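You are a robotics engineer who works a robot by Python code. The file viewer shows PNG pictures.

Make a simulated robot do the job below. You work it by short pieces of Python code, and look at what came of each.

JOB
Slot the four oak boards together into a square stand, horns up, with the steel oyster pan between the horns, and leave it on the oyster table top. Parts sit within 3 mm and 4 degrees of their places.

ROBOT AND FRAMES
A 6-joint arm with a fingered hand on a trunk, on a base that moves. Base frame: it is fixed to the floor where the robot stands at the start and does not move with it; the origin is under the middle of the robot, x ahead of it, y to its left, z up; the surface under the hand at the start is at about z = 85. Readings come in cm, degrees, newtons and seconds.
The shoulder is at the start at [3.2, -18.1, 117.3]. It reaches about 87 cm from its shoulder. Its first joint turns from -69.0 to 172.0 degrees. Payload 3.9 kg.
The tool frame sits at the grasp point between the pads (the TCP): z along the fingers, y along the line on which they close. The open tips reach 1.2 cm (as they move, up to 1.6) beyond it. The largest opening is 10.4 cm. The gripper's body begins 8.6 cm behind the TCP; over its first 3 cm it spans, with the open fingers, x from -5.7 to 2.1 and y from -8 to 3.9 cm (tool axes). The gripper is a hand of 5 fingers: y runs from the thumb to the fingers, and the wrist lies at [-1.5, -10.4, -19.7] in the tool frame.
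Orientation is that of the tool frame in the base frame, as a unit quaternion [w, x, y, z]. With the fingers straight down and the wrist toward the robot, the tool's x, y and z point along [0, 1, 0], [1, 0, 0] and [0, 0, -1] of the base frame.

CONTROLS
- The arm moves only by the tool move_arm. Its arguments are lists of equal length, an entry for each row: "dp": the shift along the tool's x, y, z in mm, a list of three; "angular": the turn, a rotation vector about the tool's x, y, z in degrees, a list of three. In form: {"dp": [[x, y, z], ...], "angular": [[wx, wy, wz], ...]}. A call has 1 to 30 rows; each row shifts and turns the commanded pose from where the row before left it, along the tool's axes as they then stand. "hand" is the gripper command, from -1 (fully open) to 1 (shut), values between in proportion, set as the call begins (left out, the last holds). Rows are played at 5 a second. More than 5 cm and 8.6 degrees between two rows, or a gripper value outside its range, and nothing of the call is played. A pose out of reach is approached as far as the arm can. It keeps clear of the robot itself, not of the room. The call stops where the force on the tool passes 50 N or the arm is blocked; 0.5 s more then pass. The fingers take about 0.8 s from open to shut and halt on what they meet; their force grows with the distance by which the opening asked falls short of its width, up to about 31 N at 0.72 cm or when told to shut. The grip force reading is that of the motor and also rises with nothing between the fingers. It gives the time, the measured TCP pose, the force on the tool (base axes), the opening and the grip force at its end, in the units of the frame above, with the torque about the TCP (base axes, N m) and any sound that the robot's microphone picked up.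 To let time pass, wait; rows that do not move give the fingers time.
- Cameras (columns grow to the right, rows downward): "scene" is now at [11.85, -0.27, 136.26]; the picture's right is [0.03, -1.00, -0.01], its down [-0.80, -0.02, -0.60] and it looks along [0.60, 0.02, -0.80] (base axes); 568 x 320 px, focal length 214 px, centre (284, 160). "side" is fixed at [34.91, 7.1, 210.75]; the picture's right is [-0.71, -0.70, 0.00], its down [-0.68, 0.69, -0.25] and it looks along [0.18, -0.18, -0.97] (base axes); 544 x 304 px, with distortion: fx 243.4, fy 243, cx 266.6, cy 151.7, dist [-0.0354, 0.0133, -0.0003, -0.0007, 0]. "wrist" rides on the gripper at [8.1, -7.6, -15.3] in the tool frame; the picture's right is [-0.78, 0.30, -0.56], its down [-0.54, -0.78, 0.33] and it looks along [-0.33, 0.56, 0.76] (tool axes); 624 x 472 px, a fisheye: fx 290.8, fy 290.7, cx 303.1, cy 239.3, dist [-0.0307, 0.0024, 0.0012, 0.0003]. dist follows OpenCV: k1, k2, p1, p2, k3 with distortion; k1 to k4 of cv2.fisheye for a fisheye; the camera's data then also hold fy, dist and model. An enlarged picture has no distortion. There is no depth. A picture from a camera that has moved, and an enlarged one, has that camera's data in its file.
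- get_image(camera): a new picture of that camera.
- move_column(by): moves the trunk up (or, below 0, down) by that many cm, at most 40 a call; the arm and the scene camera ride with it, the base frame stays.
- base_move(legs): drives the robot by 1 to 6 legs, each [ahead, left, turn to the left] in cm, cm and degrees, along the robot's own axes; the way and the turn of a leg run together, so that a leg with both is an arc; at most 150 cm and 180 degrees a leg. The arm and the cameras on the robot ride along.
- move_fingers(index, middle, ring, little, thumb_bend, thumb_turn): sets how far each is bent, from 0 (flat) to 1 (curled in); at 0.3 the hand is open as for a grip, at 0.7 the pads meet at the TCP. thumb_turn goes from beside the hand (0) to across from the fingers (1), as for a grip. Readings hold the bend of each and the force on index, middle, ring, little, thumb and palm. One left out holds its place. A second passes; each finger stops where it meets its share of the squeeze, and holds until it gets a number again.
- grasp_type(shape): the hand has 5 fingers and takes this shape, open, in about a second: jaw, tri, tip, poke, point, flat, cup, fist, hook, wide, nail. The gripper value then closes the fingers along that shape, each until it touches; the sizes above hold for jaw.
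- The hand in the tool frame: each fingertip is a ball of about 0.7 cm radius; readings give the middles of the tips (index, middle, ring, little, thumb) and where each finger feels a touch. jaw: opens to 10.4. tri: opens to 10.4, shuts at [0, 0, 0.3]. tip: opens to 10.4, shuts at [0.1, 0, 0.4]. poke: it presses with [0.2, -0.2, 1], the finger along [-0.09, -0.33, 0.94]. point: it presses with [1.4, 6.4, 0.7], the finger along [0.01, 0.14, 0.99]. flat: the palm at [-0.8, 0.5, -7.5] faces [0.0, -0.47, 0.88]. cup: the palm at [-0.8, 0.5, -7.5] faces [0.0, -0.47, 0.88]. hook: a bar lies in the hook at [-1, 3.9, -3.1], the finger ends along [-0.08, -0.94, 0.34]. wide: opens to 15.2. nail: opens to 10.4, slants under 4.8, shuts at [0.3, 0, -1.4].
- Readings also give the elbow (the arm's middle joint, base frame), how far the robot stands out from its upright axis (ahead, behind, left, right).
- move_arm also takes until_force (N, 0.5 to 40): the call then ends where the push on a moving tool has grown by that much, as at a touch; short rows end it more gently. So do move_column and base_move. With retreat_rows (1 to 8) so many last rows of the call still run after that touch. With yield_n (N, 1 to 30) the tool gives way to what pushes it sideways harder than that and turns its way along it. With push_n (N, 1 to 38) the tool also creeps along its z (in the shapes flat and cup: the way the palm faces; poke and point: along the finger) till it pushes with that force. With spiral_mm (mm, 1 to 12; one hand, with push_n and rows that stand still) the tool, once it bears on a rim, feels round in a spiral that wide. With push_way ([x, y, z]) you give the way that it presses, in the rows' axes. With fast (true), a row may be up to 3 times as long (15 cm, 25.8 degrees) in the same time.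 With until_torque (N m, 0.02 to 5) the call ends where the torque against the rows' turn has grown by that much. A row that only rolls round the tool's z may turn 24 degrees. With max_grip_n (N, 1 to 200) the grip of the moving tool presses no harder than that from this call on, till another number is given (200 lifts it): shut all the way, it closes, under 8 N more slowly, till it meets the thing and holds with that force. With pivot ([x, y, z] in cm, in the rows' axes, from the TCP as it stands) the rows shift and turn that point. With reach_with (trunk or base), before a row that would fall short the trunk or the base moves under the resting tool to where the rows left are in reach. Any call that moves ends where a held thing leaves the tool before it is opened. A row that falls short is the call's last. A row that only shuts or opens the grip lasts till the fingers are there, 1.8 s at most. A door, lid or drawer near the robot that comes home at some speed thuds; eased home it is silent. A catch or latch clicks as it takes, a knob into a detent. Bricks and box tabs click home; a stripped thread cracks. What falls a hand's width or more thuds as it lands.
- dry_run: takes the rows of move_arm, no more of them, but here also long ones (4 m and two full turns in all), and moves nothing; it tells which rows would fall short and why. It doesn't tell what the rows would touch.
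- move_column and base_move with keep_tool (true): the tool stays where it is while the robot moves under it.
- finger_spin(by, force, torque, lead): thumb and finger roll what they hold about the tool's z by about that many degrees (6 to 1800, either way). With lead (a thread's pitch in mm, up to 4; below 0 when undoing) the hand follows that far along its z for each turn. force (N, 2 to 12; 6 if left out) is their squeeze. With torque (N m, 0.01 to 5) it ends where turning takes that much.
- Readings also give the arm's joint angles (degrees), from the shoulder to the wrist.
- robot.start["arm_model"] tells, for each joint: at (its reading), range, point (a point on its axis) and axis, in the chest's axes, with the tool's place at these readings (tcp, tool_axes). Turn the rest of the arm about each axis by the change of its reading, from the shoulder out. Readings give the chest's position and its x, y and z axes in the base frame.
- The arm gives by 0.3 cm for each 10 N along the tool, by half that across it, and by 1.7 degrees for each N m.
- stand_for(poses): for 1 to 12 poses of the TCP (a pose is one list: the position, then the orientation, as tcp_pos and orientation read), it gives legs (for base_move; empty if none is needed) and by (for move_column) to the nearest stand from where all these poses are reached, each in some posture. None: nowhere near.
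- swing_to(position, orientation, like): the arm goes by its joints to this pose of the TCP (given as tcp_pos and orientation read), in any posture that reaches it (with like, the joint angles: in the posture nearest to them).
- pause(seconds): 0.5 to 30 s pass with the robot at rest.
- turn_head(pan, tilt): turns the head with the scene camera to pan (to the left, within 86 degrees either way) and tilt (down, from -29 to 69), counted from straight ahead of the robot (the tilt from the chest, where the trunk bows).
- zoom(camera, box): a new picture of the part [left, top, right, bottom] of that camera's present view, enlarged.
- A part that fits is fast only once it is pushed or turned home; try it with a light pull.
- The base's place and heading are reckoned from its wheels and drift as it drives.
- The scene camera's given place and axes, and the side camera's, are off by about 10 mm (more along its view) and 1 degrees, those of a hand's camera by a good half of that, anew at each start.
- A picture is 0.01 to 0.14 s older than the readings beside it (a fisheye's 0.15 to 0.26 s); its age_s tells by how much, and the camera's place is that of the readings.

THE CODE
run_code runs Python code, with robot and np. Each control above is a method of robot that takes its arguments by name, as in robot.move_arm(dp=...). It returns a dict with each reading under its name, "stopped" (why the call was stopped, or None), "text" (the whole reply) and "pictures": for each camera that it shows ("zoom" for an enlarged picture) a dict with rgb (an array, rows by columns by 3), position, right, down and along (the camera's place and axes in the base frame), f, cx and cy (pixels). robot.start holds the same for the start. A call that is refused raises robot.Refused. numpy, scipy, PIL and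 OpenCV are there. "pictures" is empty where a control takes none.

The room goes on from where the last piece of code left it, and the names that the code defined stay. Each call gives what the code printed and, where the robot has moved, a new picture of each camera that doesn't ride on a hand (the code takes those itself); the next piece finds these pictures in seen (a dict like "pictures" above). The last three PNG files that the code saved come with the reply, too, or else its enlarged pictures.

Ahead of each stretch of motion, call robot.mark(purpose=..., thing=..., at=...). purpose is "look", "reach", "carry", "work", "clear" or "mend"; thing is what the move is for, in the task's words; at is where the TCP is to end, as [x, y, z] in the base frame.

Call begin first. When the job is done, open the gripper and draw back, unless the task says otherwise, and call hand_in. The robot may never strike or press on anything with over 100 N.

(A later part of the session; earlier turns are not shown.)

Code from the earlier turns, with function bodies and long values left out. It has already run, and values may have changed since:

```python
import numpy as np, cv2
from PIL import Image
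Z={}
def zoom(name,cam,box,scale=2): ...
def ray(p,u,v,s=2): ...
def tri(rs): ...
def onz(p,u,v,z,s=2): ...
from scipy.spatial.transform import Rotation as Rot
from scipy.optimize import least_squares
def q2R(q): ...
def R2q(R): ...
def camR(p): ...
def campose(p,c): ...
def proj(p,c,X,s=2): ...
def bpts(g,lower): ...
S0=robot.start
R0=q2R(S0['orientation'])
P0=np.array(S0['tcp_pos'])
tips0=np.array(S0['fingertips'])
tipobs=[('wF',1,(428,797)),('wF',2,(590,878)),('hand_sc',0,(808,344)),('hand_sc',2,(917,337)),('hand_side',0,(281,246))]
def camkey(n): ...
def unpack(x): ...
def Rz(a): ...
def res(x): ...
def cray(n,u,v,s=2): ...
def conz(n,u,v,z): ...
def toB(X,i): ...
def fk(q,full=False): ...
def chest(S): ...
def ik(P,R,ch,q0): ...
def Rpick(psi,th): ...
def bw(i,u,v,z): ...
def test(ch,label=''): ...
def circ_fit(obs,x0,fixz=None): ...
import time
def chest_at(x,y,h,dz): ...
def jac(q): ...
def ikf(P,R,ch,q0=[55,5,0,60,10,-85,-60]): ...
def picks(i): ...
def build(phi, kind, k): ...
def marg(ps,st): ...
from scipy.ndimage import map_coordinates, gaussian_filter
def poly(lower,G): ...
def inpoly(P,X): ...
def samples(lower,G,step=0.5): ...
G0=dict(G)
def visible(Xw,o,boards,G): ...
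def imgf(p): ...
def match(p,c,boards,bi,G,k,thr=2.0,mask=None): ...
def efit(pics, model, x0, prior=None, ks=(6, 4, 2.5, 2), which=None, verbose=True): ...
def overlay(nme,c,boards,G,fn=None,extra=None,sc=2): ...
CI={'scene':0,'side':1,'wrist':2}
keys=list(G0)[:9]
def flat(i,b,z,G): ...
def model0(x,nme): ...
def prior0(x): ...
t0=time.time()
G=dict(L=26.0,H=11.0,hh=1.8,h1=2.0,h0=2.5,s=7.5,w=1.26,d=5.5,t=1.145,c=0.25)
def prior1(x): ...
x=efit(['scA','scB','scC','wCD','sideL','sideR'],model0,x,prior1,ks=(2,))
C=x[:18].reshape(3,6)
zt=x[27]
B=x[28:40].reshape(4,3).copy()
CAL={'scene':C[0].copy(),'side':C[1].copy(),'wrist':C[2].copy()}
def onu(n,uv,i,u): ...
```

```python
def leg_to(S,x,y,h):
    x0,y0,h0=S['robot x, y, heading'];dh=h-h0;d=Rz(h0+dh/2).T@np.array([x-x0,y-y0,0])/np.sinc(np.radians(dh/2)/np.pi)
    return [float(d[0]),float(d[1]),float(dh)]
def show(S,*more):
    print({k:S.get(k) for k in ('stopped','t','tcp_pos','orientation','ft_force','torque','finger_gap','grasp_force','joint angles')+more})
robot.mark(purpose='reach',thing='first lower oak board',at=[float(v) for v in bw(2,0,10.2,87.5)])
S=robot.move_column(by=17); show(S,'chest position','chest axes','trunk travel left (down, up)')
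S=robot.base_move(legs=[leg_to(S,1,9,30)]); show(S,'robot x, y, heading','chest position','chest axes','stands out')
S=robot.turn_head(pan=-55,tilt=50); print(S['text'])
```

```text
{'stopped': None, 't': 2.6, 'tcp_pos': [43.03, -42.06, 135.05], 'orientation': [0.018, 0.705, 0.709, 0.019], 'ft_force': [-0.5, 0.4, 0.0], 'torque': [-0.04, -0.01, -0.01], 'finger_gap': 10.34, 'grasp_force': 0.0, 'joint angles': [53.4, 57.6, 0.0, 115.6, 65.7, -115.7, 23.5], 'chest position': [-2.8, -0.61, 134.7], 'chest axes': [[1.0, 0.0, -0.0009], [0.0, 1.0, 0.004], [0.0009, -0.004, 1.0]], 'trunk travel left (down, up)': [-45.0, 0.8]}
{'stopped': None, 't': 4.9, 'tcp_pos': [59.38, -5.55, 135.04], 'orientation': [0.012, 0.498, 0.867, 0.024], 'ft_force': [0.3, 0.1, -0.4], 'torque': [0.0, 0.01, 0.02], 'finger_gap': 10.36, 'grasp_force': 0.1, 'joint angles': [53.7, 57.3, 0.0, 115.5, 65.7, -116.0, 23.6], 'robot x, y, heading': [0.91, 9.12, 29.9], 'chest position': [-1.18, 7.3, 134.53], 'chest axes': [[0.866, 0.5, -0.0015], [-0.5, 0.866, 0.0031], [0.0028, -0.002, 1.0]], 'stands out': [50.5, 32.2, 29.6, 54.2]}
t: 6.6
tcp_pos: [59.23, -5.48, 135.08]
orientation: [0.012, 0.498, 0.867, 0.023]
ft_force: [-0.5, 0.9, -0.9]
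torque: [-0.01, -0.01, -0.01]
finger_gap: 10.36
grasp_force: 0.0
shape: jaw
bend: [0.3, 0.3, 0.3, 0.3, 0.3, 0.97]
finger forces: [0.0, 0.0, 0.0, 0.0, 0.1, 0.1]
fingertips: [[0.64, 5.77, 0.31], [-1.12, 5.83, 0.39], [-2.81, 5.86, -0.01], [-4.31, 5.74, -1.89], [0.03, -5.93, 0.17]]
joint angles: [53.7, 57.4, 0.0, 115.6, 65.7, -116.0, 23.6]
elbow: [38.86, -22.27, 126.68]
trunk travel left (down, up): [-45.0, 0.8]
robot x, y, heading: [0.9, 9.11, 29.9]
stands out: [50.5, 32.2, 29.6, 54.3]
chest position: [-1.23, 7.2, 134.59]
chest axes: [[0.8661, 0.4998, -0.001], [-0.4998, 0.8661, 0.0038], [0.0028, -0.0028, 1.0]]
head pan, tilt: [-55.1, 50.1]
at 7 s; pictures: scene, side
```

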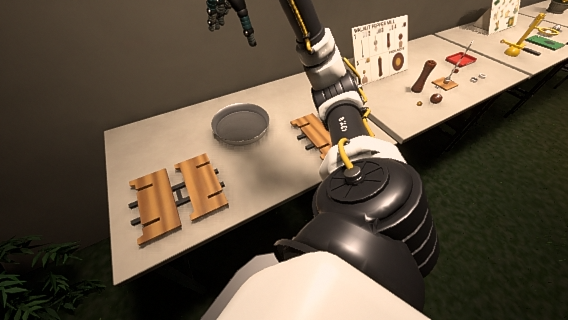

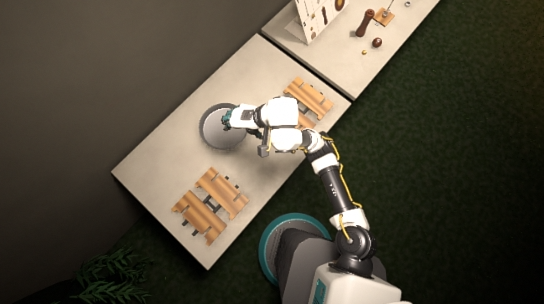

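```python
def full(cam):
    p=robot.get_image(camera=cam)['pictures'][cam];p['cam']=cam;return p
def projfull(p,X):
    o,R=campose(p,CAL[p['cam']]);Y=(np.atleast_2d(X)-o)@R
    if p.get('model')=='fisheye':
        r=np.hypot(Y[:,0],Y[:,1]);th=np.arctan2(r,Y[:,2]);k=p['dist'];td=th*(1+k[0]*th**2+k[1]*th**4+k[2]*th**6+k[3]*th**8)
        return np.stack([p['cx']+p['f']*td*Y[:,0]/r,p['cy']+p['f']*td*Y[:,1]/r],1)
    return np.stack([p['cx']+p['f']*Y[:,0]/Y[:,2],p['cy']+p['f']*Y[:,1]/Y[:,2]],1)
def corners(b): 
    lower,R,t=b; return np.array([[u,v,0] for u in(-13,0,13) for v in (0,12.8)])@R.T+t
def zat(name,cam,X,pad=6,pf=None,save=False):
    pf=pf or full(cam);uv=projfull(pf,X);h,w=pf['rgb'].shape[:2]
    box=[int(max(0,uv[:,0].min()-pad)),int(max(0,uv[:,1].min()-pad)),int(min(w,uv[:,0].max()+pad)),int(min(h,uv[:,1].max()+pad))]
    p=robot.zoom(camera=cam,box=box)['pictures']['zoom'];p['cam']=cam;Z[name]=p
    if save: Image.fromarray(p['rgb']).resize((p['rgb'].shape[1]*2,p['rgb'].shape[0]*2),Image.LANCZOS).save(name+'.png')
    return p
W={k:flat(i,B[i],zt,G) for i,k in enumerate('ABCD')}   # boards in the start frame
def move_world(b,d,piv=np.array([60,-15,85.])):
    R=Rot.from_rotvec(np.radians(d[3:])).as_matrix();return (b[0],R@b[1],R@(b[2]-piv)+piv+d[:3])
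pw=full('wrist');Image.fromarray(pw['rgb']).save('w.png')
zat('s1AB','scene',np.vstack([corners(W['A']),corners(W['B'])]))
zat('w1CD','wrist',np.vstack([corners(W['C']),corners(W['D'])]),pf=pw)
overlay('s1AB',CAL['scene'],list(W.values()),G);overlay('w1CD',CAL['wrist'],list(W.values()),G)
```

```text
at 7 s; pictures: w.png, s1AB_o.png, w1CD_o.png
```

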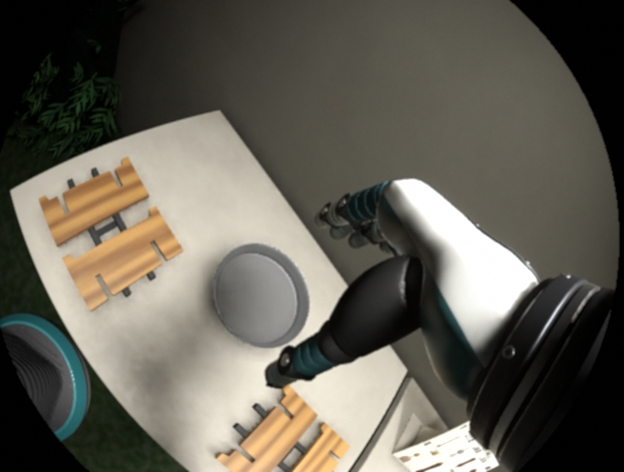

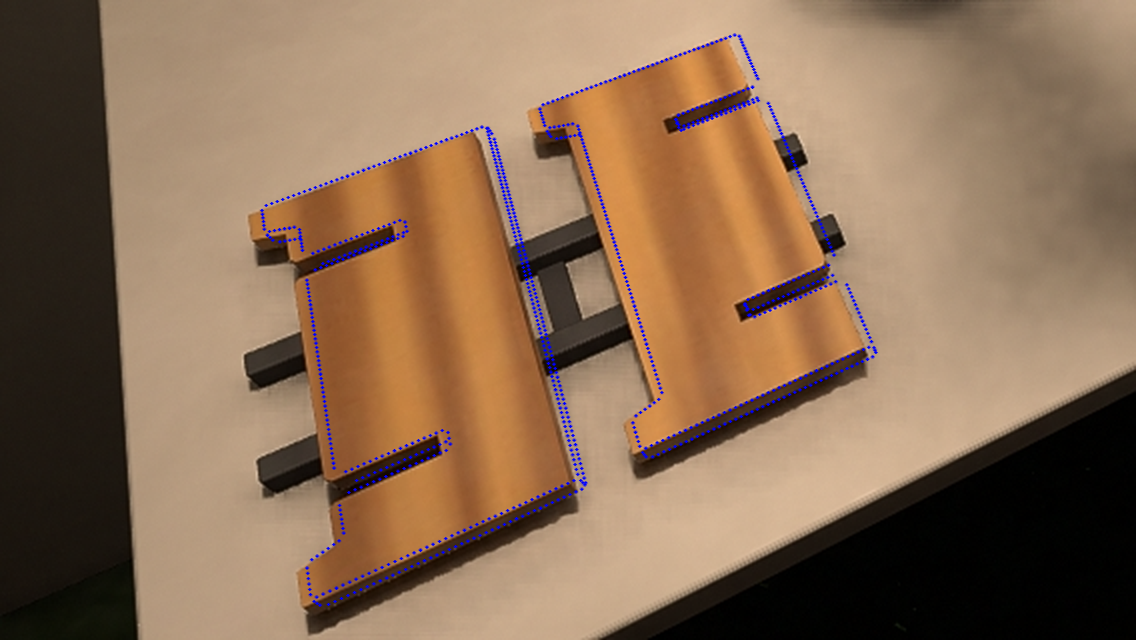

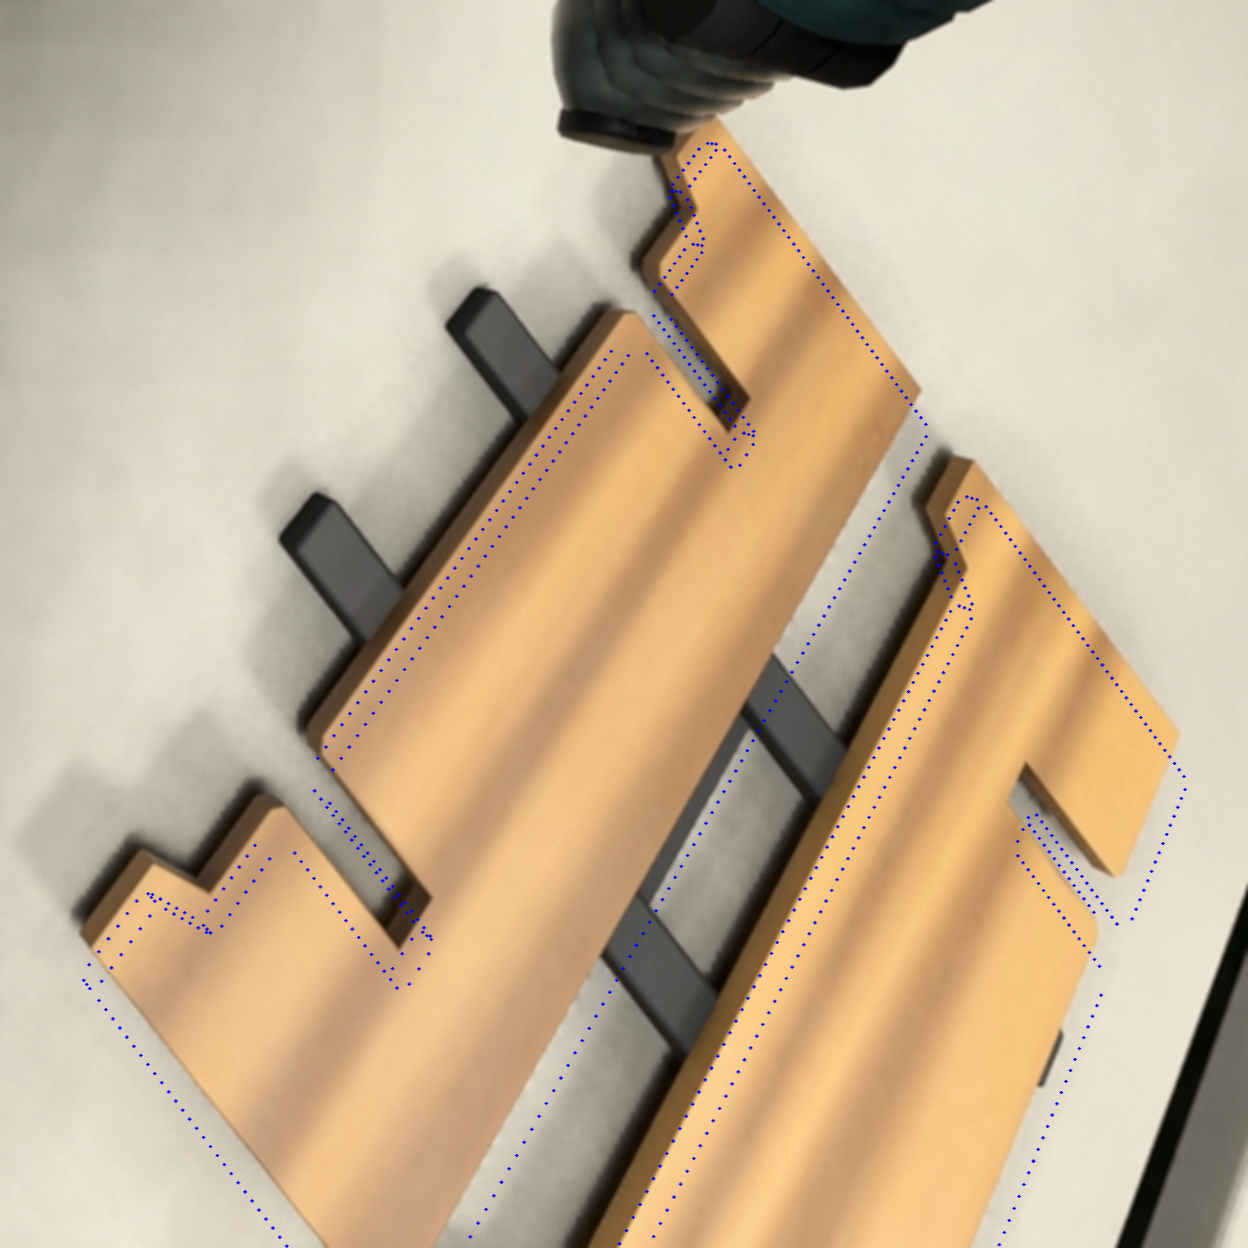

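```python
def coarse(p,c,boards,which,rng=30):
    I=gaussian_filter(imgf(p),(1,1,0));gy,gx=np.gradient(I,axis=(0,1));o,_=campose(p,c);U=[];N=[];XX=[]
    for bi in which:
        lower,R,t=boards[bi];Sm=samples(lower,G,1.0);X=Sm[:,:3]@R.T+t;v=visible(X,o,boards,G)&((X-o)@camR(p)[:,2]>2)
        uv=proj(p,c,X,1);d=proj(p,c,X+.1*Sm[:,3:6]@R.T,1)-uv;d/=np.linalg.norm(d,axis=1)[:,None]+1e-9
        U.append(uv[v]);N.append(np.stack([-d[v,1],d[v,0]],1));XX.append(X[v])
    U=np.vstack(U);N=np.vstack(N);XX=np.vstack(XX);h,w=I.shape[:2];best=(-1,0,0)
    for dy in range(-rng,rng+1,2):
        for dx in range(-rng,rng+1,2):
            u=(U[:,0]+dx).astype(int);v=(U[:,1]+dy).astype(int);ok=(u>=0)&(u<w)&(v>=0)&(v<h)
            sc=np.sqrt(np.linalg.norm(gx[v[ok],u[ok]]*N[ok,:1]+gy[v[ok],u[ok]]*N[ok,1:],axis=1)).sum()
            if sc>best[0]: best=(sc,dx,dy)
    return XX,U+best[1:]
SHOTS=[]
def campose_fit(nme,boards,which=None,c0=None,rng=30,ks=(8,5,3,2)):
    p=Z[nme];c=CAL[p['cam']].copy() if c0 is None else np.array(c0);which=list(range(len(boards))) if which is None else which
    if rng:
        XX,U=coarse(p,c,boards,which,rng);c1=c.copy()
        c=least_squares(lambda x:np.r_[(proj(p,x,XX,1)-U).ravel()/20,(x-c1)],c).x
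    c1=c.copy()
    c=efit([nme],lambda x,n:(x,boards,G),c,lambda x:(x-c1)/3,ks=ks,which=which)
    return c,efit.cov.copy()
_ef=efit
src=None
def efit(pics,model,x0,prior=None,ks=(6,4,2.5,2),which=None,verbose=True):
    x=np.array(x0,float)
    for k in ks:
        M=[]
        for nme in pics:
            c,bs,Gx=model(x,nme)
            wh=which.get(nme) if isinstance(which,dict) else which
            for bi in (wh if wh is not None else range(len(bs))):
                ii,q,n=match(Z[nme],c,bs,bi,Gx,k)
                if len(ii): M.append((nme,bi,ii,q,n))
        cache={}
        def f(x):
            r=[];mm={}
            for nme,bi,ii,q,n in M:
                if nme not in mm: mm[nme]=model(x,nme)
                c,bs,Gx=mm[nme];lower,R,t=bs[bi];key=(lower,tuple(Gx.values()))
                if key not in cache: cache[key]=samples(lower,Gx)
                e=((proj(Z[nme],c,cache[key][ii,:3]@R.T+t,1)-q)*n).sum(1)
                sc=max(.5,k/4);r.append(np.sign(e)*np.sqrt(np.log1p((e/sc)**2))*sc/1.5)
            if prior: r.append(prior(x))
            return np.concatenate(r)
        s=least_squares(f,x,max_nfev=15);x=s.x
    if verbose:
        o=0;txt=[]
        for nme,bi,ii,q,n in M: txt.append('%s/%d:%d,%.2f'%(nme,bi,len(ii),np.sqrt(np.mean(s.fun[o:o+len(ii)]**2))*1.5));o+=len(ii)
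        print(' '.join(txt))
    efit.cov=np.linalg.pinv(s.jac.T@s.jac);efit.sd=np.sqrt(np.diag(efit.cov))
    return x
def addshot(names,epoch,boards,which=None,rng=30,c0=None):
    p=Z[names[0]]
    if len(names)==1: c,cov=campose_fit(names[0],boards,which,rng=rng,c0=c0)
    else: c=efit(names,lambda x,n:(x,boards,G),CAL[p['cam']],ks=(3,2),which=which);cov=efit.cov
    SHOTS.append(dict(p={k:p[k] for k in('position','right','down','along')},cam=p['cam'],c=c,cov=cov,ep=epoch,n=names[0]));print(names,c,np.sqrt(np.diag(cov)))
    return c
PIV=np.array([60,-15,85.])
def epT(e): # world(start frame) -> reckoned frame of the epoch: e=(x,y,z,rx,ry,rz)
    R=Rot.from_rotvec(np.radians(e[3:])).as_matrix();return R,PIV+e[:3]-R@PIV
def expect_c(p,cal,e):
    o,R=campose(p,cal);Re,te=epT(e);o=Re.T@(o-te);R=Re.T@R;R0_=camR(p)
    return np.r_[R0_.T@(o-p['position']),np.degrees(Rot.from_matrix(R0_.T@R).as_rotvec())]
EP={}
def calib(verbose=True):
    eps=sorted({s['ep'] for s in SHOTS})
    def un(x): return x[:18].reshape(3,6),x[18],{e:x[19+6*i:25+6*i]+[0,0,x[18],0,0,0] for i,e in enumerate(eps)}
    Ls=[np.linalg.cholesky(np.linalg.inv(s['cov']+np.diag([.06]*3+[.08]*3)**2)).T for s in SHOTS]
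    def f(x):
        Cc,z,E=un(x)
        r=[L@(expect_c(s['p'],Cc[CI[s['cam']]],E[s['ep']])-s['c']) for s,L in zip(SHOTS,Ls)]
        r.append(prior0(x));r.append([z/.5])
        for i,e in enumerate(eps): r.append(x[19+6*i:25+6*i]/([.01,.01,.01,.02,.02,.01] if e==0 else [2,2,.03,.04,.04,2]))
        return np.concatenate(r)
    xx=np.r_[CAL['scene'],CAL['side'],CAL['wrist'],0,np.concatenate([EP.get(e,np.zeros(6))*[1,1,0,1,1,1] for e in eps])]
    s=least_squares(f,xx,loss='soft_l1',f_scale=2);Cc,z,E=un(s.x)
    for k,i in CI.items(): CAL[k]=Cc[i].copy()
    EP.update(E)
    if verbose:
        sd=np.sqrt(np.diag(np.linalg.inv(s.jac.T@s.jac)))
        print(Cc,'z',round(z,3),'sd wrist',sd[12:19]);print({e:v for e,v in list(E.items())[-2:]});print([(sh['n'],round(float(np.linalg.norm(s.fun[6*i:6*i+6])),1)) for i,sh in enumerate(SHOTS)][-10:])
WL=list(W.values())
addshot(['scA','scB','scC'],0,WL);addshot(['sideL','sideR'],0,WL);addshot(['wCD'],0,WL,[2,3],rng=0)
zat('w1AB','wrist',np.vstack([corners(W['A']),corners(W['B'])]),pf=pw)
addshot(['s1AB'],1,WL,[0,1]);addshot(['w1CD'],1,WL,[2,3]);c=addshot(['w1AB'],1,WL,[0,1])
calib();overlay('w1AB',c,WL,G)
```

```text
scA/0:296,0.20 scA/1:193,0.21 scB/0:261,0.20 scB/1:299,0.28 scC/2:300,0.23 scC/3:257,0.20
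['scA', 'scB', 'scC'] [-0.63  0.56 -1.77 -0.93  0.51 -0.48] [0.04 0.04 0.02 0.03 0.03 0.01]
sideL/0:302,0.38 sideL/1:257,0.33 sideR/2:305,0.36 sideR/3:294,0.36
['sideL', 'sideR'] [-0.1  -0.25  1.09  0.22  0.06 -0.22] [0.4  0.38 0.05 0.17 0.18 0.05]
wCD/2:302,0.30 wCD/3:288,0.28
['wCD'] [-0.18  0.29 -0.32  0.07  0.25  0.19] [0.1  0.08 0.03 0.09 0.11 0.05]
s1AB/0:298,0.23 s1AB/1:256,0.25
['s1AB'] [-0.67  0.7  -1.84 -0.89  0.99  0.06] [0.19 0.21 0.16 0.13 0.15 0.08]
w1CD/2:263,0.31 w1CD/3:168,0.22
['w1CD'] [ 0.1   0.71 -0.08 -0.64  0.52  0.57] [0.14 0.12 0.09 0.1  0.1  0.07]
w1AB/0:270,0.27 w1AB/1:274,0.33
['w1AB'] [ 0.15  0.76 -0.17 -0.55  0.51  0.59] [0.16 0.21 0.12 0.15 0.16 0.11]
[[-0.61  0.56 -1.85 -0.96  0.47 -0.48]
 [ 0.02 -0.17  1.03  0.24  0.03 -0.2 ]
 [-0.19  0.22 -0.26 -0.05  0.28  0.1 ]] z 0.056 sd wrist [0.06 0.06 0.09 0.08 0.08 0.07 0.08]
{0: array([-0.  , -0.  ,  0.05,  0.  ,  0.  ,  0.  ]), 1: array([ 0.18,  0.82,  0.07,  0.02, -0.01,  0.73])}
[('scA', 1.0), ('sideL', 0.5), ('wCD', 2.0), ('s1AB', 1.6), ('w1CD', 1.6), ('w1AB', 0.9)]
at 7 s; pictures: w1AB_o.png
```

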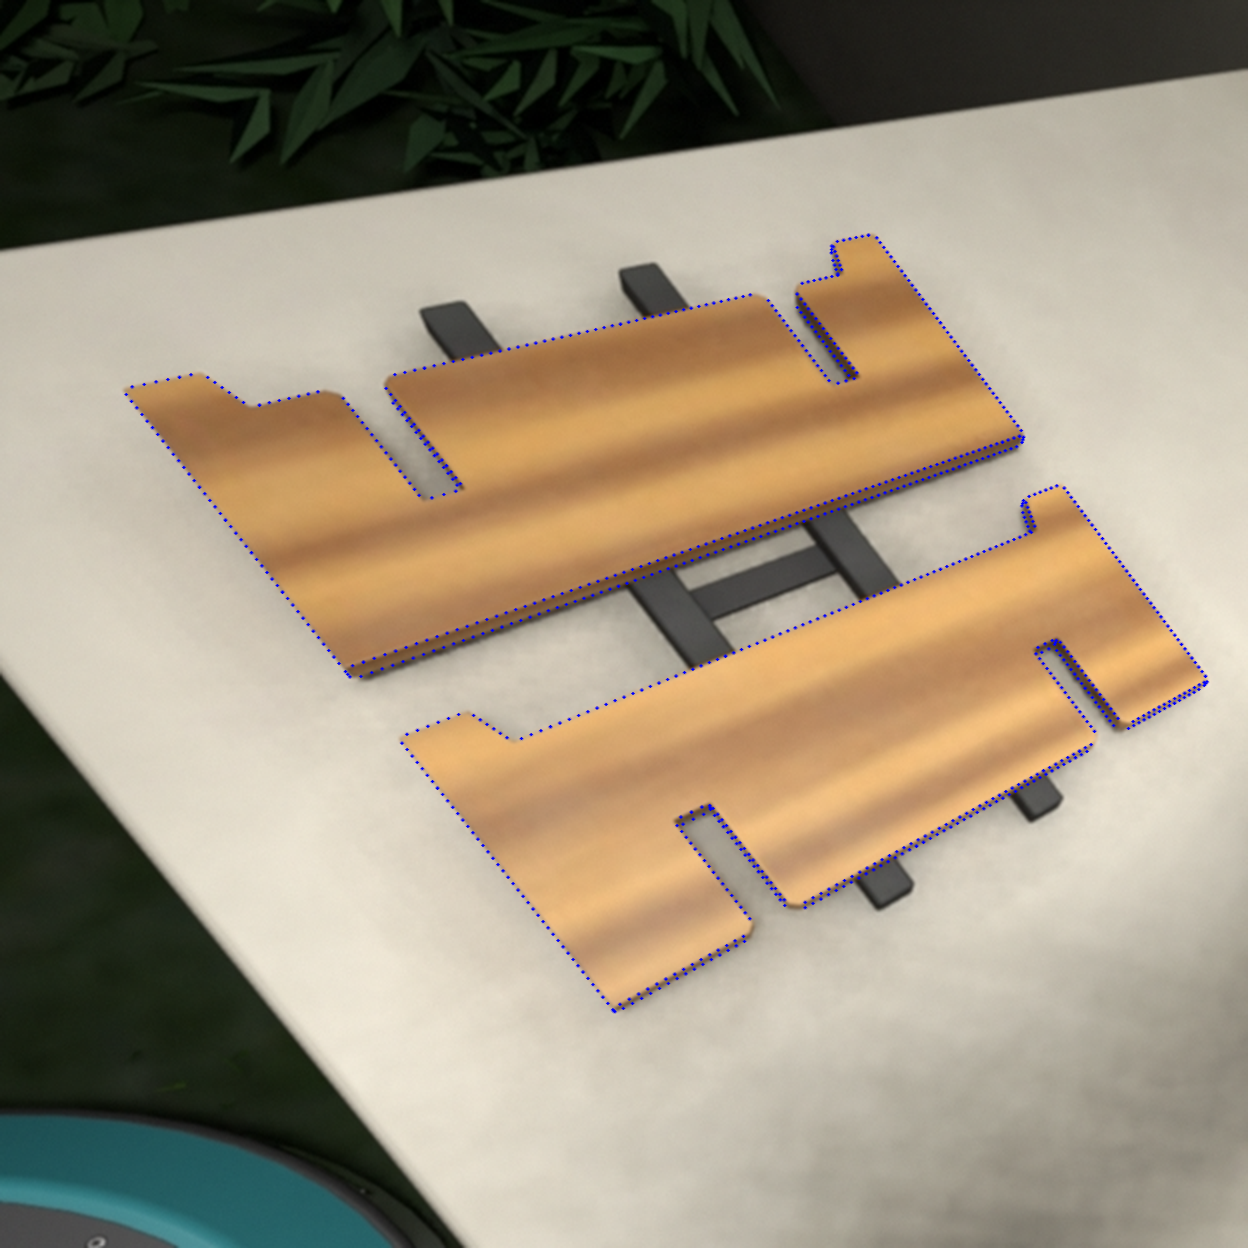

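```python
from scipy.spatial.transform import Slerp, RotationSpline
from scipy.interpolate import CubicSpline, PchipInterpolator
ep=1
def pose(S_=None):
    S_=S_ or S;Re,te=epT(EP[ep]);return Re.T@(np.array(S_['tcp_pos'])-te),Re.T@q2R(S_['orientation'])
def toR(P,R=np.eye(3)):
    Re,te=epT(EP[ep]);return Re@P+te,Re@R
def ang(R): return np.degrees(np.linalg.norm(Rot.from_matrix(R).as_rotvec()))
def plan(wps,v=3.6,w=6.5,start=None,ease=True):
    pts=[start or pose()]+list(wps);Ps=np.array([p for p,_ in pts]);Rs=[r for _,r in pts]
    d=[max(np.linalg.norm(Ps[i+1]-Ps[i])/v,ang(Rs[i+1]@Rs[i].T)/w,1e-3) for i in range(len(Ps)-1)];T=np.r_[0,np.cumsum(d)]
    rv=np.array([Rot.from_matrix(r@Rs[0].T).as_rotvec() for r in Rs])
    fp=PchipInterpolator(T,Ps);fr=PchipInterpolator(T,rv)
    n=max(1,int(np.ceil(T[-1]))+(2 if ease and T[-1]>1.5 else 0))
    while True:
        wt=np.ones(n)
        if ease and n>=4: wt[0]=wt[-1]=.4;wt[1]=wt[-2]=.8
        ts=np.r_[0,np.cumsum(wt)]/wt.sum()*T[-1]
        out=[(fp(t),Rot.from_rotvec(fr(t)).as_matrix()@Rs[0]) for t in ts]
        if all(np.linalg.norm(b[0]-a[0])<4.9 and ang(b[1]@a[1].T)<8.4 for a,b in zip(out,out[1:])): return out
        n+=1
def rows(path):
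    dp=[(a[1].T@(b[0]-a[0])*10).tolist() for a,b in zip(path,path[1:])]
    an=[np.degrees(Rot.from_matrix(a[1].T@b[1]).as_rotvec()).tolist() for a,b in zip(path,path[1:])]
    return dict(dp=dp,angular=an)
def check(path,dry=True,ch=None,q=None):
    q=np.array(S['joint angles'] if q is None else q);ms=[];ez=[]
    for P,R in path:
        q,m,pt=ikf(*toR(P,R),ch or chest(S),q);ms.append(int(m));ez.append(pt[2])
    print('rows',len(path)-1,'margins',ms,'end q',q.round(0),'elbow',ez[-1].round(0))
    if dry: print(robot.dry_run(**rows(path))['text'])
def run(path,quiet=False,**kw):
    global S
    S=robot.move_arm(**rows(path),**kw)
    if not quiet: rep(path[-1])
    return S
def rep(tg=None):
    P,R=pose();print('stop:',S['stopped'],'| P',P,'' if tg is None else ('err',(P-tg[0]).round(2).tolist(),np.degrees(Rot.from_matrix(R@tg[1].T).as_rotvec()).round(1).tolist()),'F',S['ft_force'],'T',S['torque'],'gap',S['finger_gap'],'grip',S['grasp_force'],'ff',S['finger forces'],'q',S['joint angles'])
    for l in S['text'].split('\n'):
        if not any(l.startswith(k) for k in('t:','tcp_pos','orientation','ft_force','torque','finger_gap','grasp_force','shape','bend','finger forces','fingertips','joint angles','elbow','trunk','robot x','stands out','chest','head pan')): print('  >',l)
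def mark(purpose,thing,P): robot.mark(purpose=purpose,thing=thing,at=[round(float(v),1) for v in toR(np.array(P,float))[0]])
ZT=85.17
P,R=pose()
Rg=Rpick(3.83,30);Ppre=bw(2,0,13.5,92)
Rm=Slerp([0,1],Rot.from_matrix([R,Rg]))
path=plan([(P+(Ppre-P)*[.3,.3,.45],Rm(.2).as_matrix()),(Ppre,Rg)])
check(path)
```

```text
rows 19 margins [0, 5, 8, -20, -21, -22, -23, -23, -22, -21, -20, 24, 28, 22, 19, 17, 17, 19, 21, 22] end q [ 21.  39.   0.  62.  13. -92. -82.] elbow [ 32. -18. 112.]
would fall short: row 3, 4, 5, 6, 7 (row 3: the arm can't take that pose from this posture; short by 2.2 cm and 1.0 degrees; another posture of the arm reaches the last pose; with reach_with the robot looks for a place from which the rows are in reach)
fingertips at the last pose, as now bent (base frame): [[61.6, -27.9, 87.1], [63.3, -27.8, 87.0], [64.9, -27.3, 87.2], [66.3, -25.7, 88.3], [62.6, -33.6, 97.3]]
at 7 s; pictures: scene, side
```

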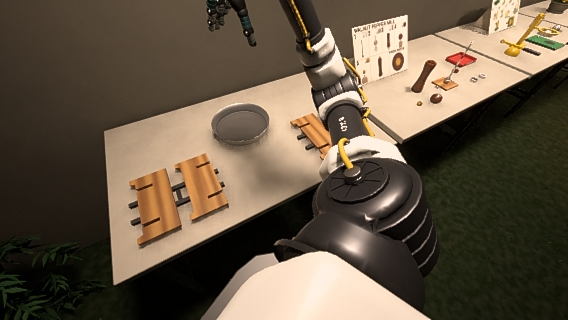

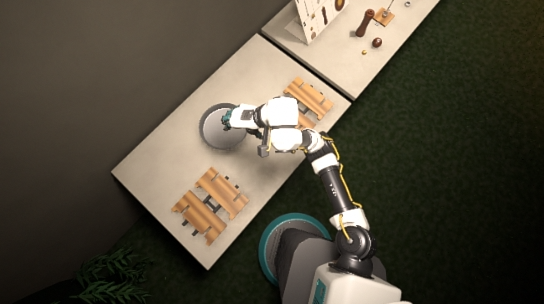

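```python
def fkw(q,ch):
    p,r=fk(q);Re,te=epT(EP[ep]);return Re.T@(ch[1]@p+ch[0]-te),Re.T@ch[1]@r
def jway(a,b,n=6,q0=None,ch=None):
    ch=ch or chest(S);qa,_,_=ikf(*toR(*a),ch,S['joint angles'] if q0 is None else q0);qb,m,_=ikf(*toR(*b),ch,qa)
    if m<0: qb,m,_=ikf(*toR(*b),ch)
    assert m>0,(qb,m)
    return [fkw(qa+(qb-qa)*f,ch) for f in np.linspace(0,1,n+1)[1:-1]]+[b]
path=plan(jway(pose(),(Ppre,Rg)))
print(np.array([p for p,_ in path]).T);check(path)
```

```text
[[ 59.17  60.09  61.81  63.63  65.18  66.46  67.34  68.06  68.43  68.38  68.2   67.94  67.36  66.5   65.58  64.59  63.47  62.49  61.97]
 [ -6.27  -6.69  -7.57  -8.76 -10.07 -11.48 -12.97 -14.55 -16.21 -17.94 -19.73 -21.49 -23.22 -24.9  -26.51 -28.05 -29.53 -30.68 -31.23]
 [135.01 134.03 132.   129.35 126.54 123.6  120.64 117.61 114.57 111.54 108.52 105.69 103.04 100.54  98.25  96.13  94.15  92.69  92.  ]]
rows 18 margins [0, 0, 1, 3, 5, 6, 8, 9, 11, 12, 13, 15, 16, 17, 19, 20, 21, 22, 22] end q [ 21.  39.   0.  63.  13. -92. -82.] elbow [ 32. -18. 112.]
every row is in reach
fingertips at the last pose, as now bent (base frame): [[61.6, -27.9, 87.1], [63.3, -27.8, 87.0], [64.9, -27.3, 87.2], [66.3, -25.7, 88.3], [62.6, -33.6, 97.3]]
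at 7 s; pictures: scene, side
```

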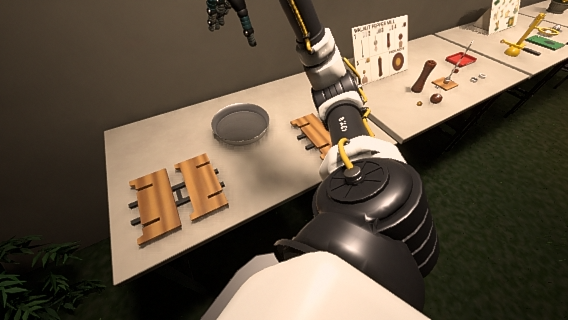

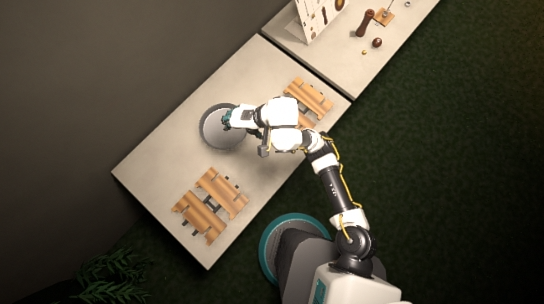

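```python
mark('reach','first lower oak board',Ppre)
S=robot.grasp_type(shape='tri');print(S['fingertips'],S['bend'])
path=plan(jway(pose(),(Ppre,Rg)))
run(path,hand=0.5);print(S['fingertips'],S['bend'],S['chest position'])
pw=full('wrist');Image.fromarray(pw['rgb']).resize((1248,944),Image.LANCZOS).save('w.png')
P,R=pose();Pr,Rr=toR(P,R)
box=Pr+np.array([[x,y,z] for x in(-6,3) for y in(-5,5) for z in(-9,2)])@Rr.T
zat('sH','scene',box,save=True);zat('wH','wrist',Pr+np.array([[x,y,z] for x in(-3,2) for y in(-3,4) for z in(-5,2)])@Rr.T,pf=pw,save=True);
```

```text
[[0.75, 5.87, 0.36], [-0.91, 5.87, 0.41], [-2.45, -0.75, -5.1], [-3.56, -0.93, -5.53], [0.03, -5.93, 0.17]] [0.31, 0.3, 0.92, 0.92, 0.3, 0.97]
stop: None | P [ 61.87 -31.37  92.33] ('err', [-0.11, -0.14, 0.33], [0.2, 0.0, -0.2]) F [0.1, -0.6, -0.1] T [-0.02, 0.0, -0.04] gap 2.51 grip 0.1 ff [0.0, 0.0, 0.0, 0.0, 0.0, 0.0] q [20.0, 39.3, 0.0, 64.8, 13.9, -93.7, -80.8]
  > joints allow a turn about the tool's z of: [180.0, -30.0]
[[0.92, 2.07, 0.47], [-0.89, 1.88, 0.38], [-2.5, -0.64, -5.48], [-3.62, -0.79, -6.2], [-0.05, -2.11, 0.31]] [0.6, 0.6, 0.95, 0.96, 0.6, 1.0] [-1.24, 7.18, 134.59]
at 12 s; pictures: scene, side, w.png, sH.png, wH.png
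```

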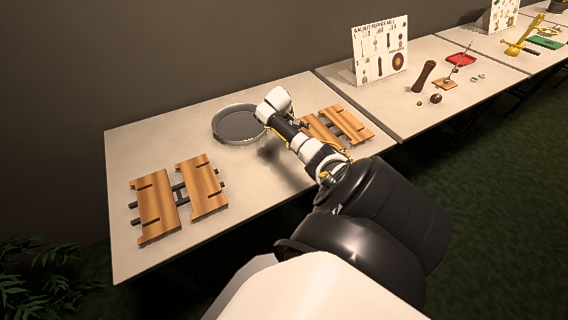

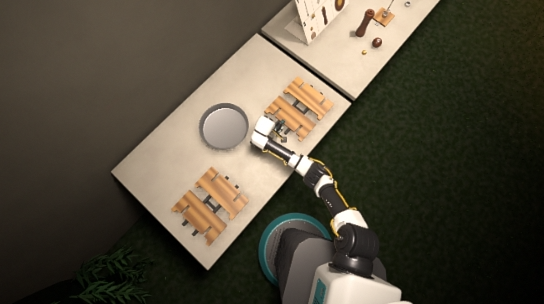

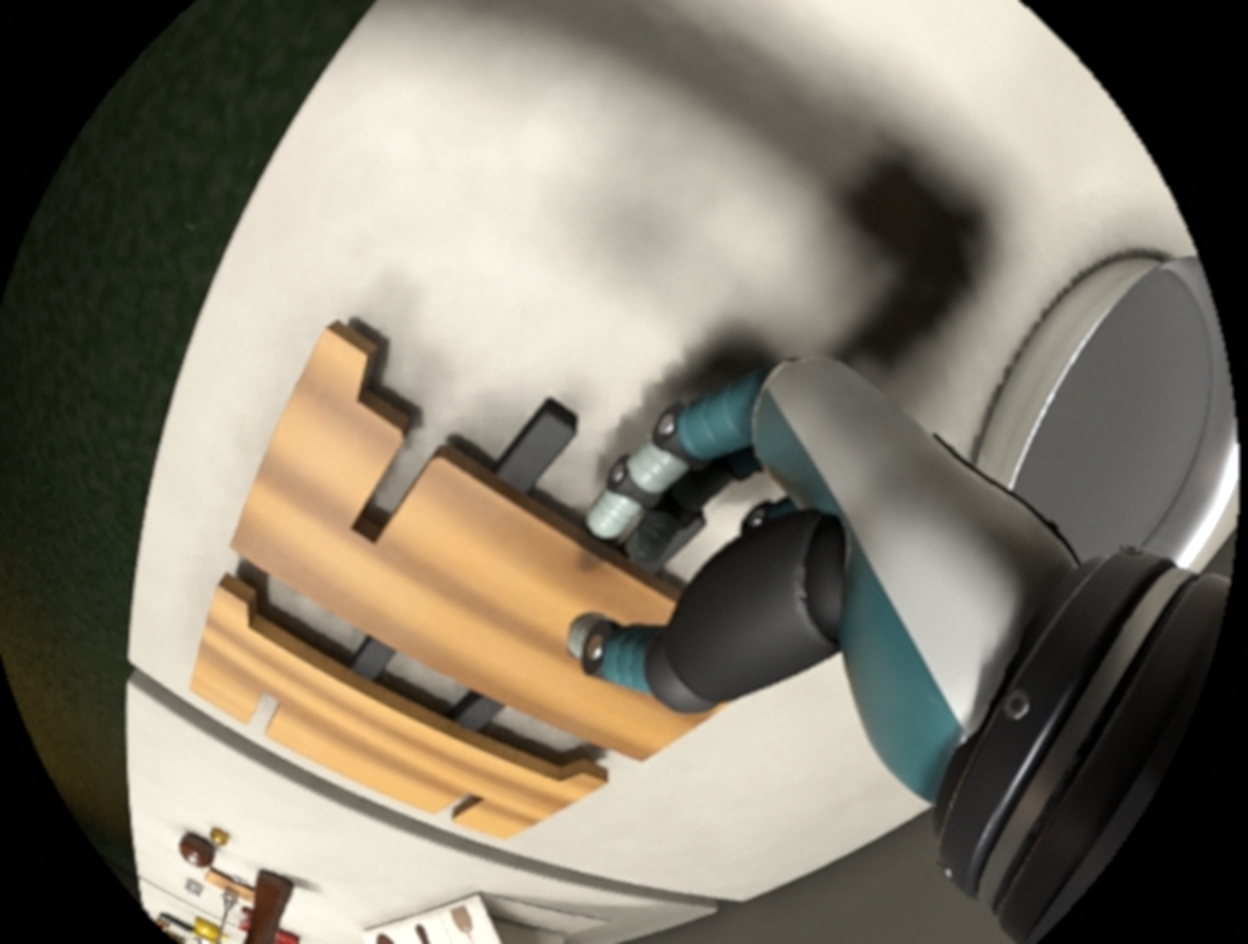

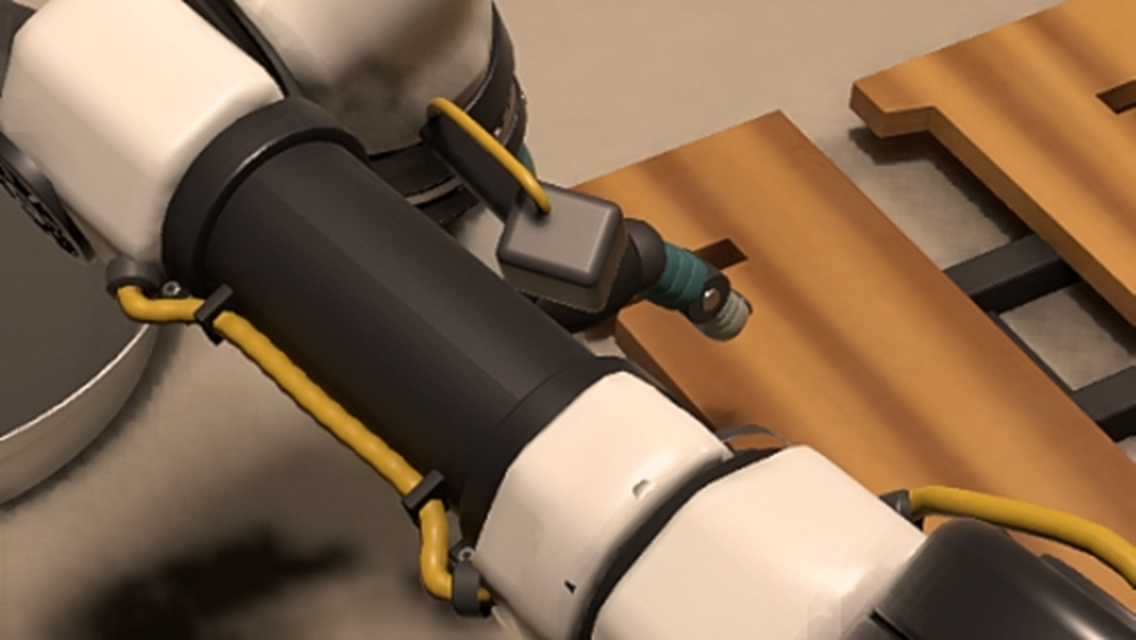

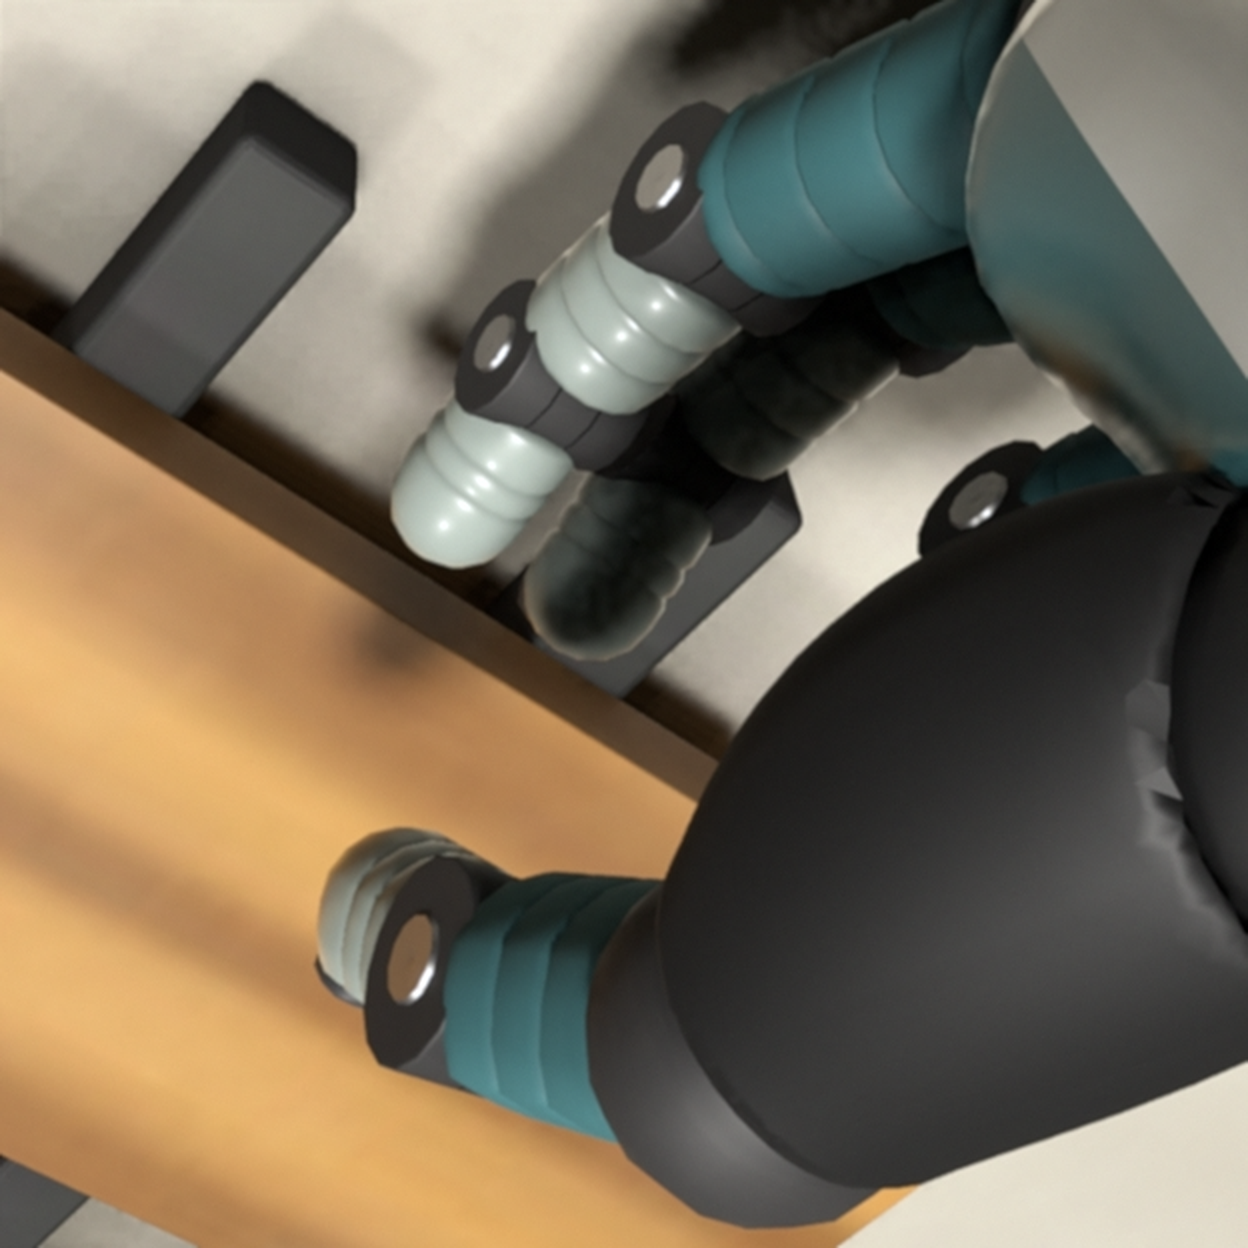

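```python
def toolpt(n,uv,x,S_=None):
    S_=S_ or S;o,d=cray(n,*uv);Rr=q2R(S_['orientation']);o=Rr.T@(o-S_['tcp_pos']);d=Rr.T@d;return o+d*(x-o[0])/d[0]
for nm,uv,xx in [('PIP',(661,177),1.85),('DIP',(495,342),1.68),('tip',(455,505),.92),('mtip',(592,595),-.89),('thIP',(412,958),1.05),('ringPIP',(978,500),-2.0)]: print(nm,toolpt('wH',uv,xx))
Z['wH1']=Z['wH'];TIP2=[(Z['wH1'],np.array(S['tcp_pos'])+q2R(S['orientation'])@np.array(S['fingertips'][i]),uv) for i,uv in((0,(455,505)),(1,(592,595)))]
WR=lambda b:(b[0],)+tuple(toR(b[2],b[1])[::-1])
zat('w2C','wrist',corners(WR(W['C'])),pf=pw)
c0=expect_c(Z['w2C'],CAL['wrist'],EP[1]);c=addshot(['w2C'],1,WL,[2,3],c0=c0,rng=10);print(c0)
zat('s2D','scene',np.vstack([corners(WR(W['C'])),corners(WR(W['D']))]));addshot(['s2D'],1,WL,[2,3],c0=expect_c(Z['s2D'],CAL['scene'],EP[1]),rng=10)
calib();overlay('w2C',c,WL,G)
```

```text
PIP [ 1.85  3.43 -3.8 ]
DIP [ 1.68  2.75 -1.42]
tip [ 0.92  1.75 -0.22]
mtip [-0.89  1.8  -0.16]
thIP [ 1.05 -3.22 -2.41]
ringPIP [-2.    2.29 -4.17]
w2C/2:205,0.30 w2C/3:260,0.24
['w2C'] [-1.1   0.66 -0.12  0.04 -0.51  0.83] [0.03 0.04 0.03 0.07 0.06 0.04]
[-0.89  0.49 -0.05 -0.08 -0.11  0.73]
s2D/2:232,0.48 s2D/3:296,0.18
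['s2D'] [-0.7   0.58 -1.89 -0.97  1.02  0.08] [0.21 0.2  0.16 0.12 0.12 0.06]
[[-0.62  0.62 -1.84 -0.95  0.44 -0.53]
 [ 0.02 -0.16  1.11  0.24  0.03 -0.2 ]
 [-0.21  0.28 -0.21  0.07  0.2   0.08]] z -0.029 sd wrist [0.05 0.05 0.09 0.07 0.07 0.07 0.08]
{0: array([-0.  , -0.  , -0.03,  0.  , -0.  ,  0.  ]), 1: array([ 0.27,  0.93, -0.02,  0.07, -0.02,  0.88])}
[('scA', 1.8), ('sideL', 0.5), ('wCD', 1.9), ('s1AB', 1.6), ('w1CD', 2.0), ('w1AB', 1.4), ('w2C', 3.0), ('s2D', 1.3)]
at 12 s; pictures: w2C_o.png
```

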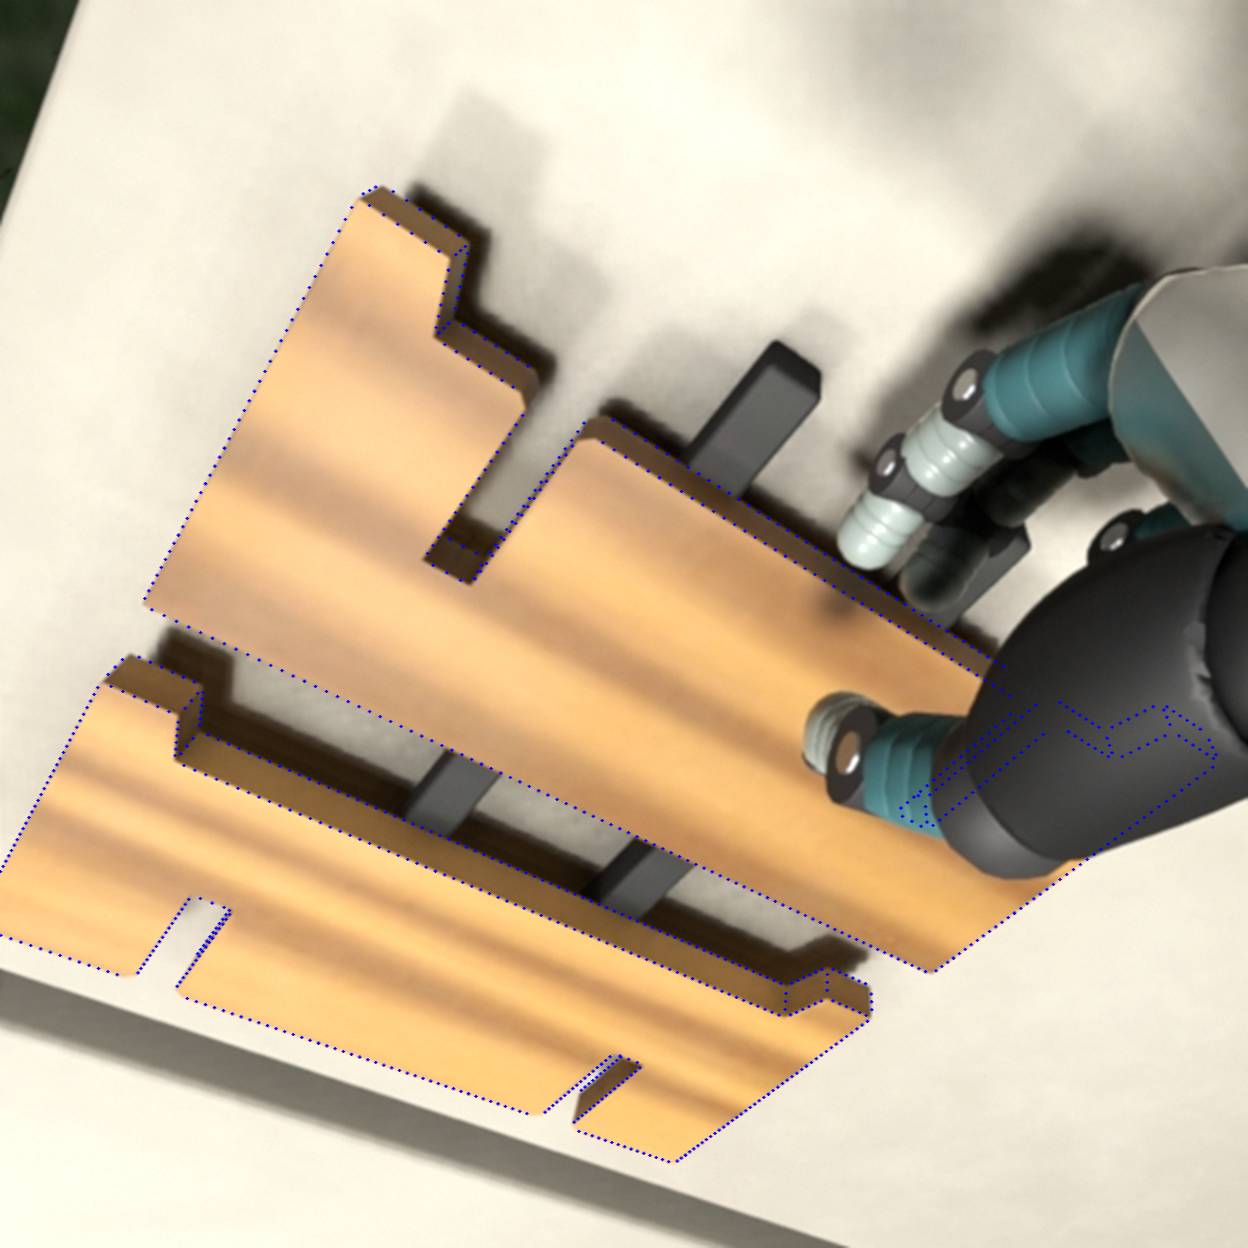

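```python
def drawtips(n,S_=None,c=None,sc=2,fn=None,r=.7):
    S_=S_ or S;p=Z[n];c=CAL[p['cam']] if c is None else c
    im=np.array(Image.fromarray(p['rgb']).resize((p['rgb'].shape[1]*sc,p['rgb'].shape[0]*sc),Image.LANCZOS));o,_=campose(p,c)
    for t in S_['fingertips']:
        X=np.array(S_['tcp_pos'])+q2R(S_['orientation'])@t;d=(X-o)/np.linalg.norm(X-o);a=np.cross(d,[0,0,1.]);a/=np.linalg.norm(a);b=np.cross(d,a)
        th=np.linspace(0,2*np.pi,40);uv=proj(p,c,X+r*(np.cos(th)[:,None]*a+np.sin(th)[:,None]*b),sc)
        cv2.polylines(im,[uv.astype(np.int32)],True,(255,0,0),1,cv2.LINE_AA)
    Image.fromarray(im).save(fn or n+'_t.png')
drawtips('wH');drawtips('wF',S0);drawtips('sH')
print(Z['wH']['position'],np.array(S['tcp_pos'])+q2R(S['orientation'])@[8.1,-7.6,-15.3])
```

```text
[ 53.47 -21.8  106.63] [ 53.46 -21.79 106.66]
at 12 s; pictures: wH_t.png, wF_t.png, sH_t.png
```

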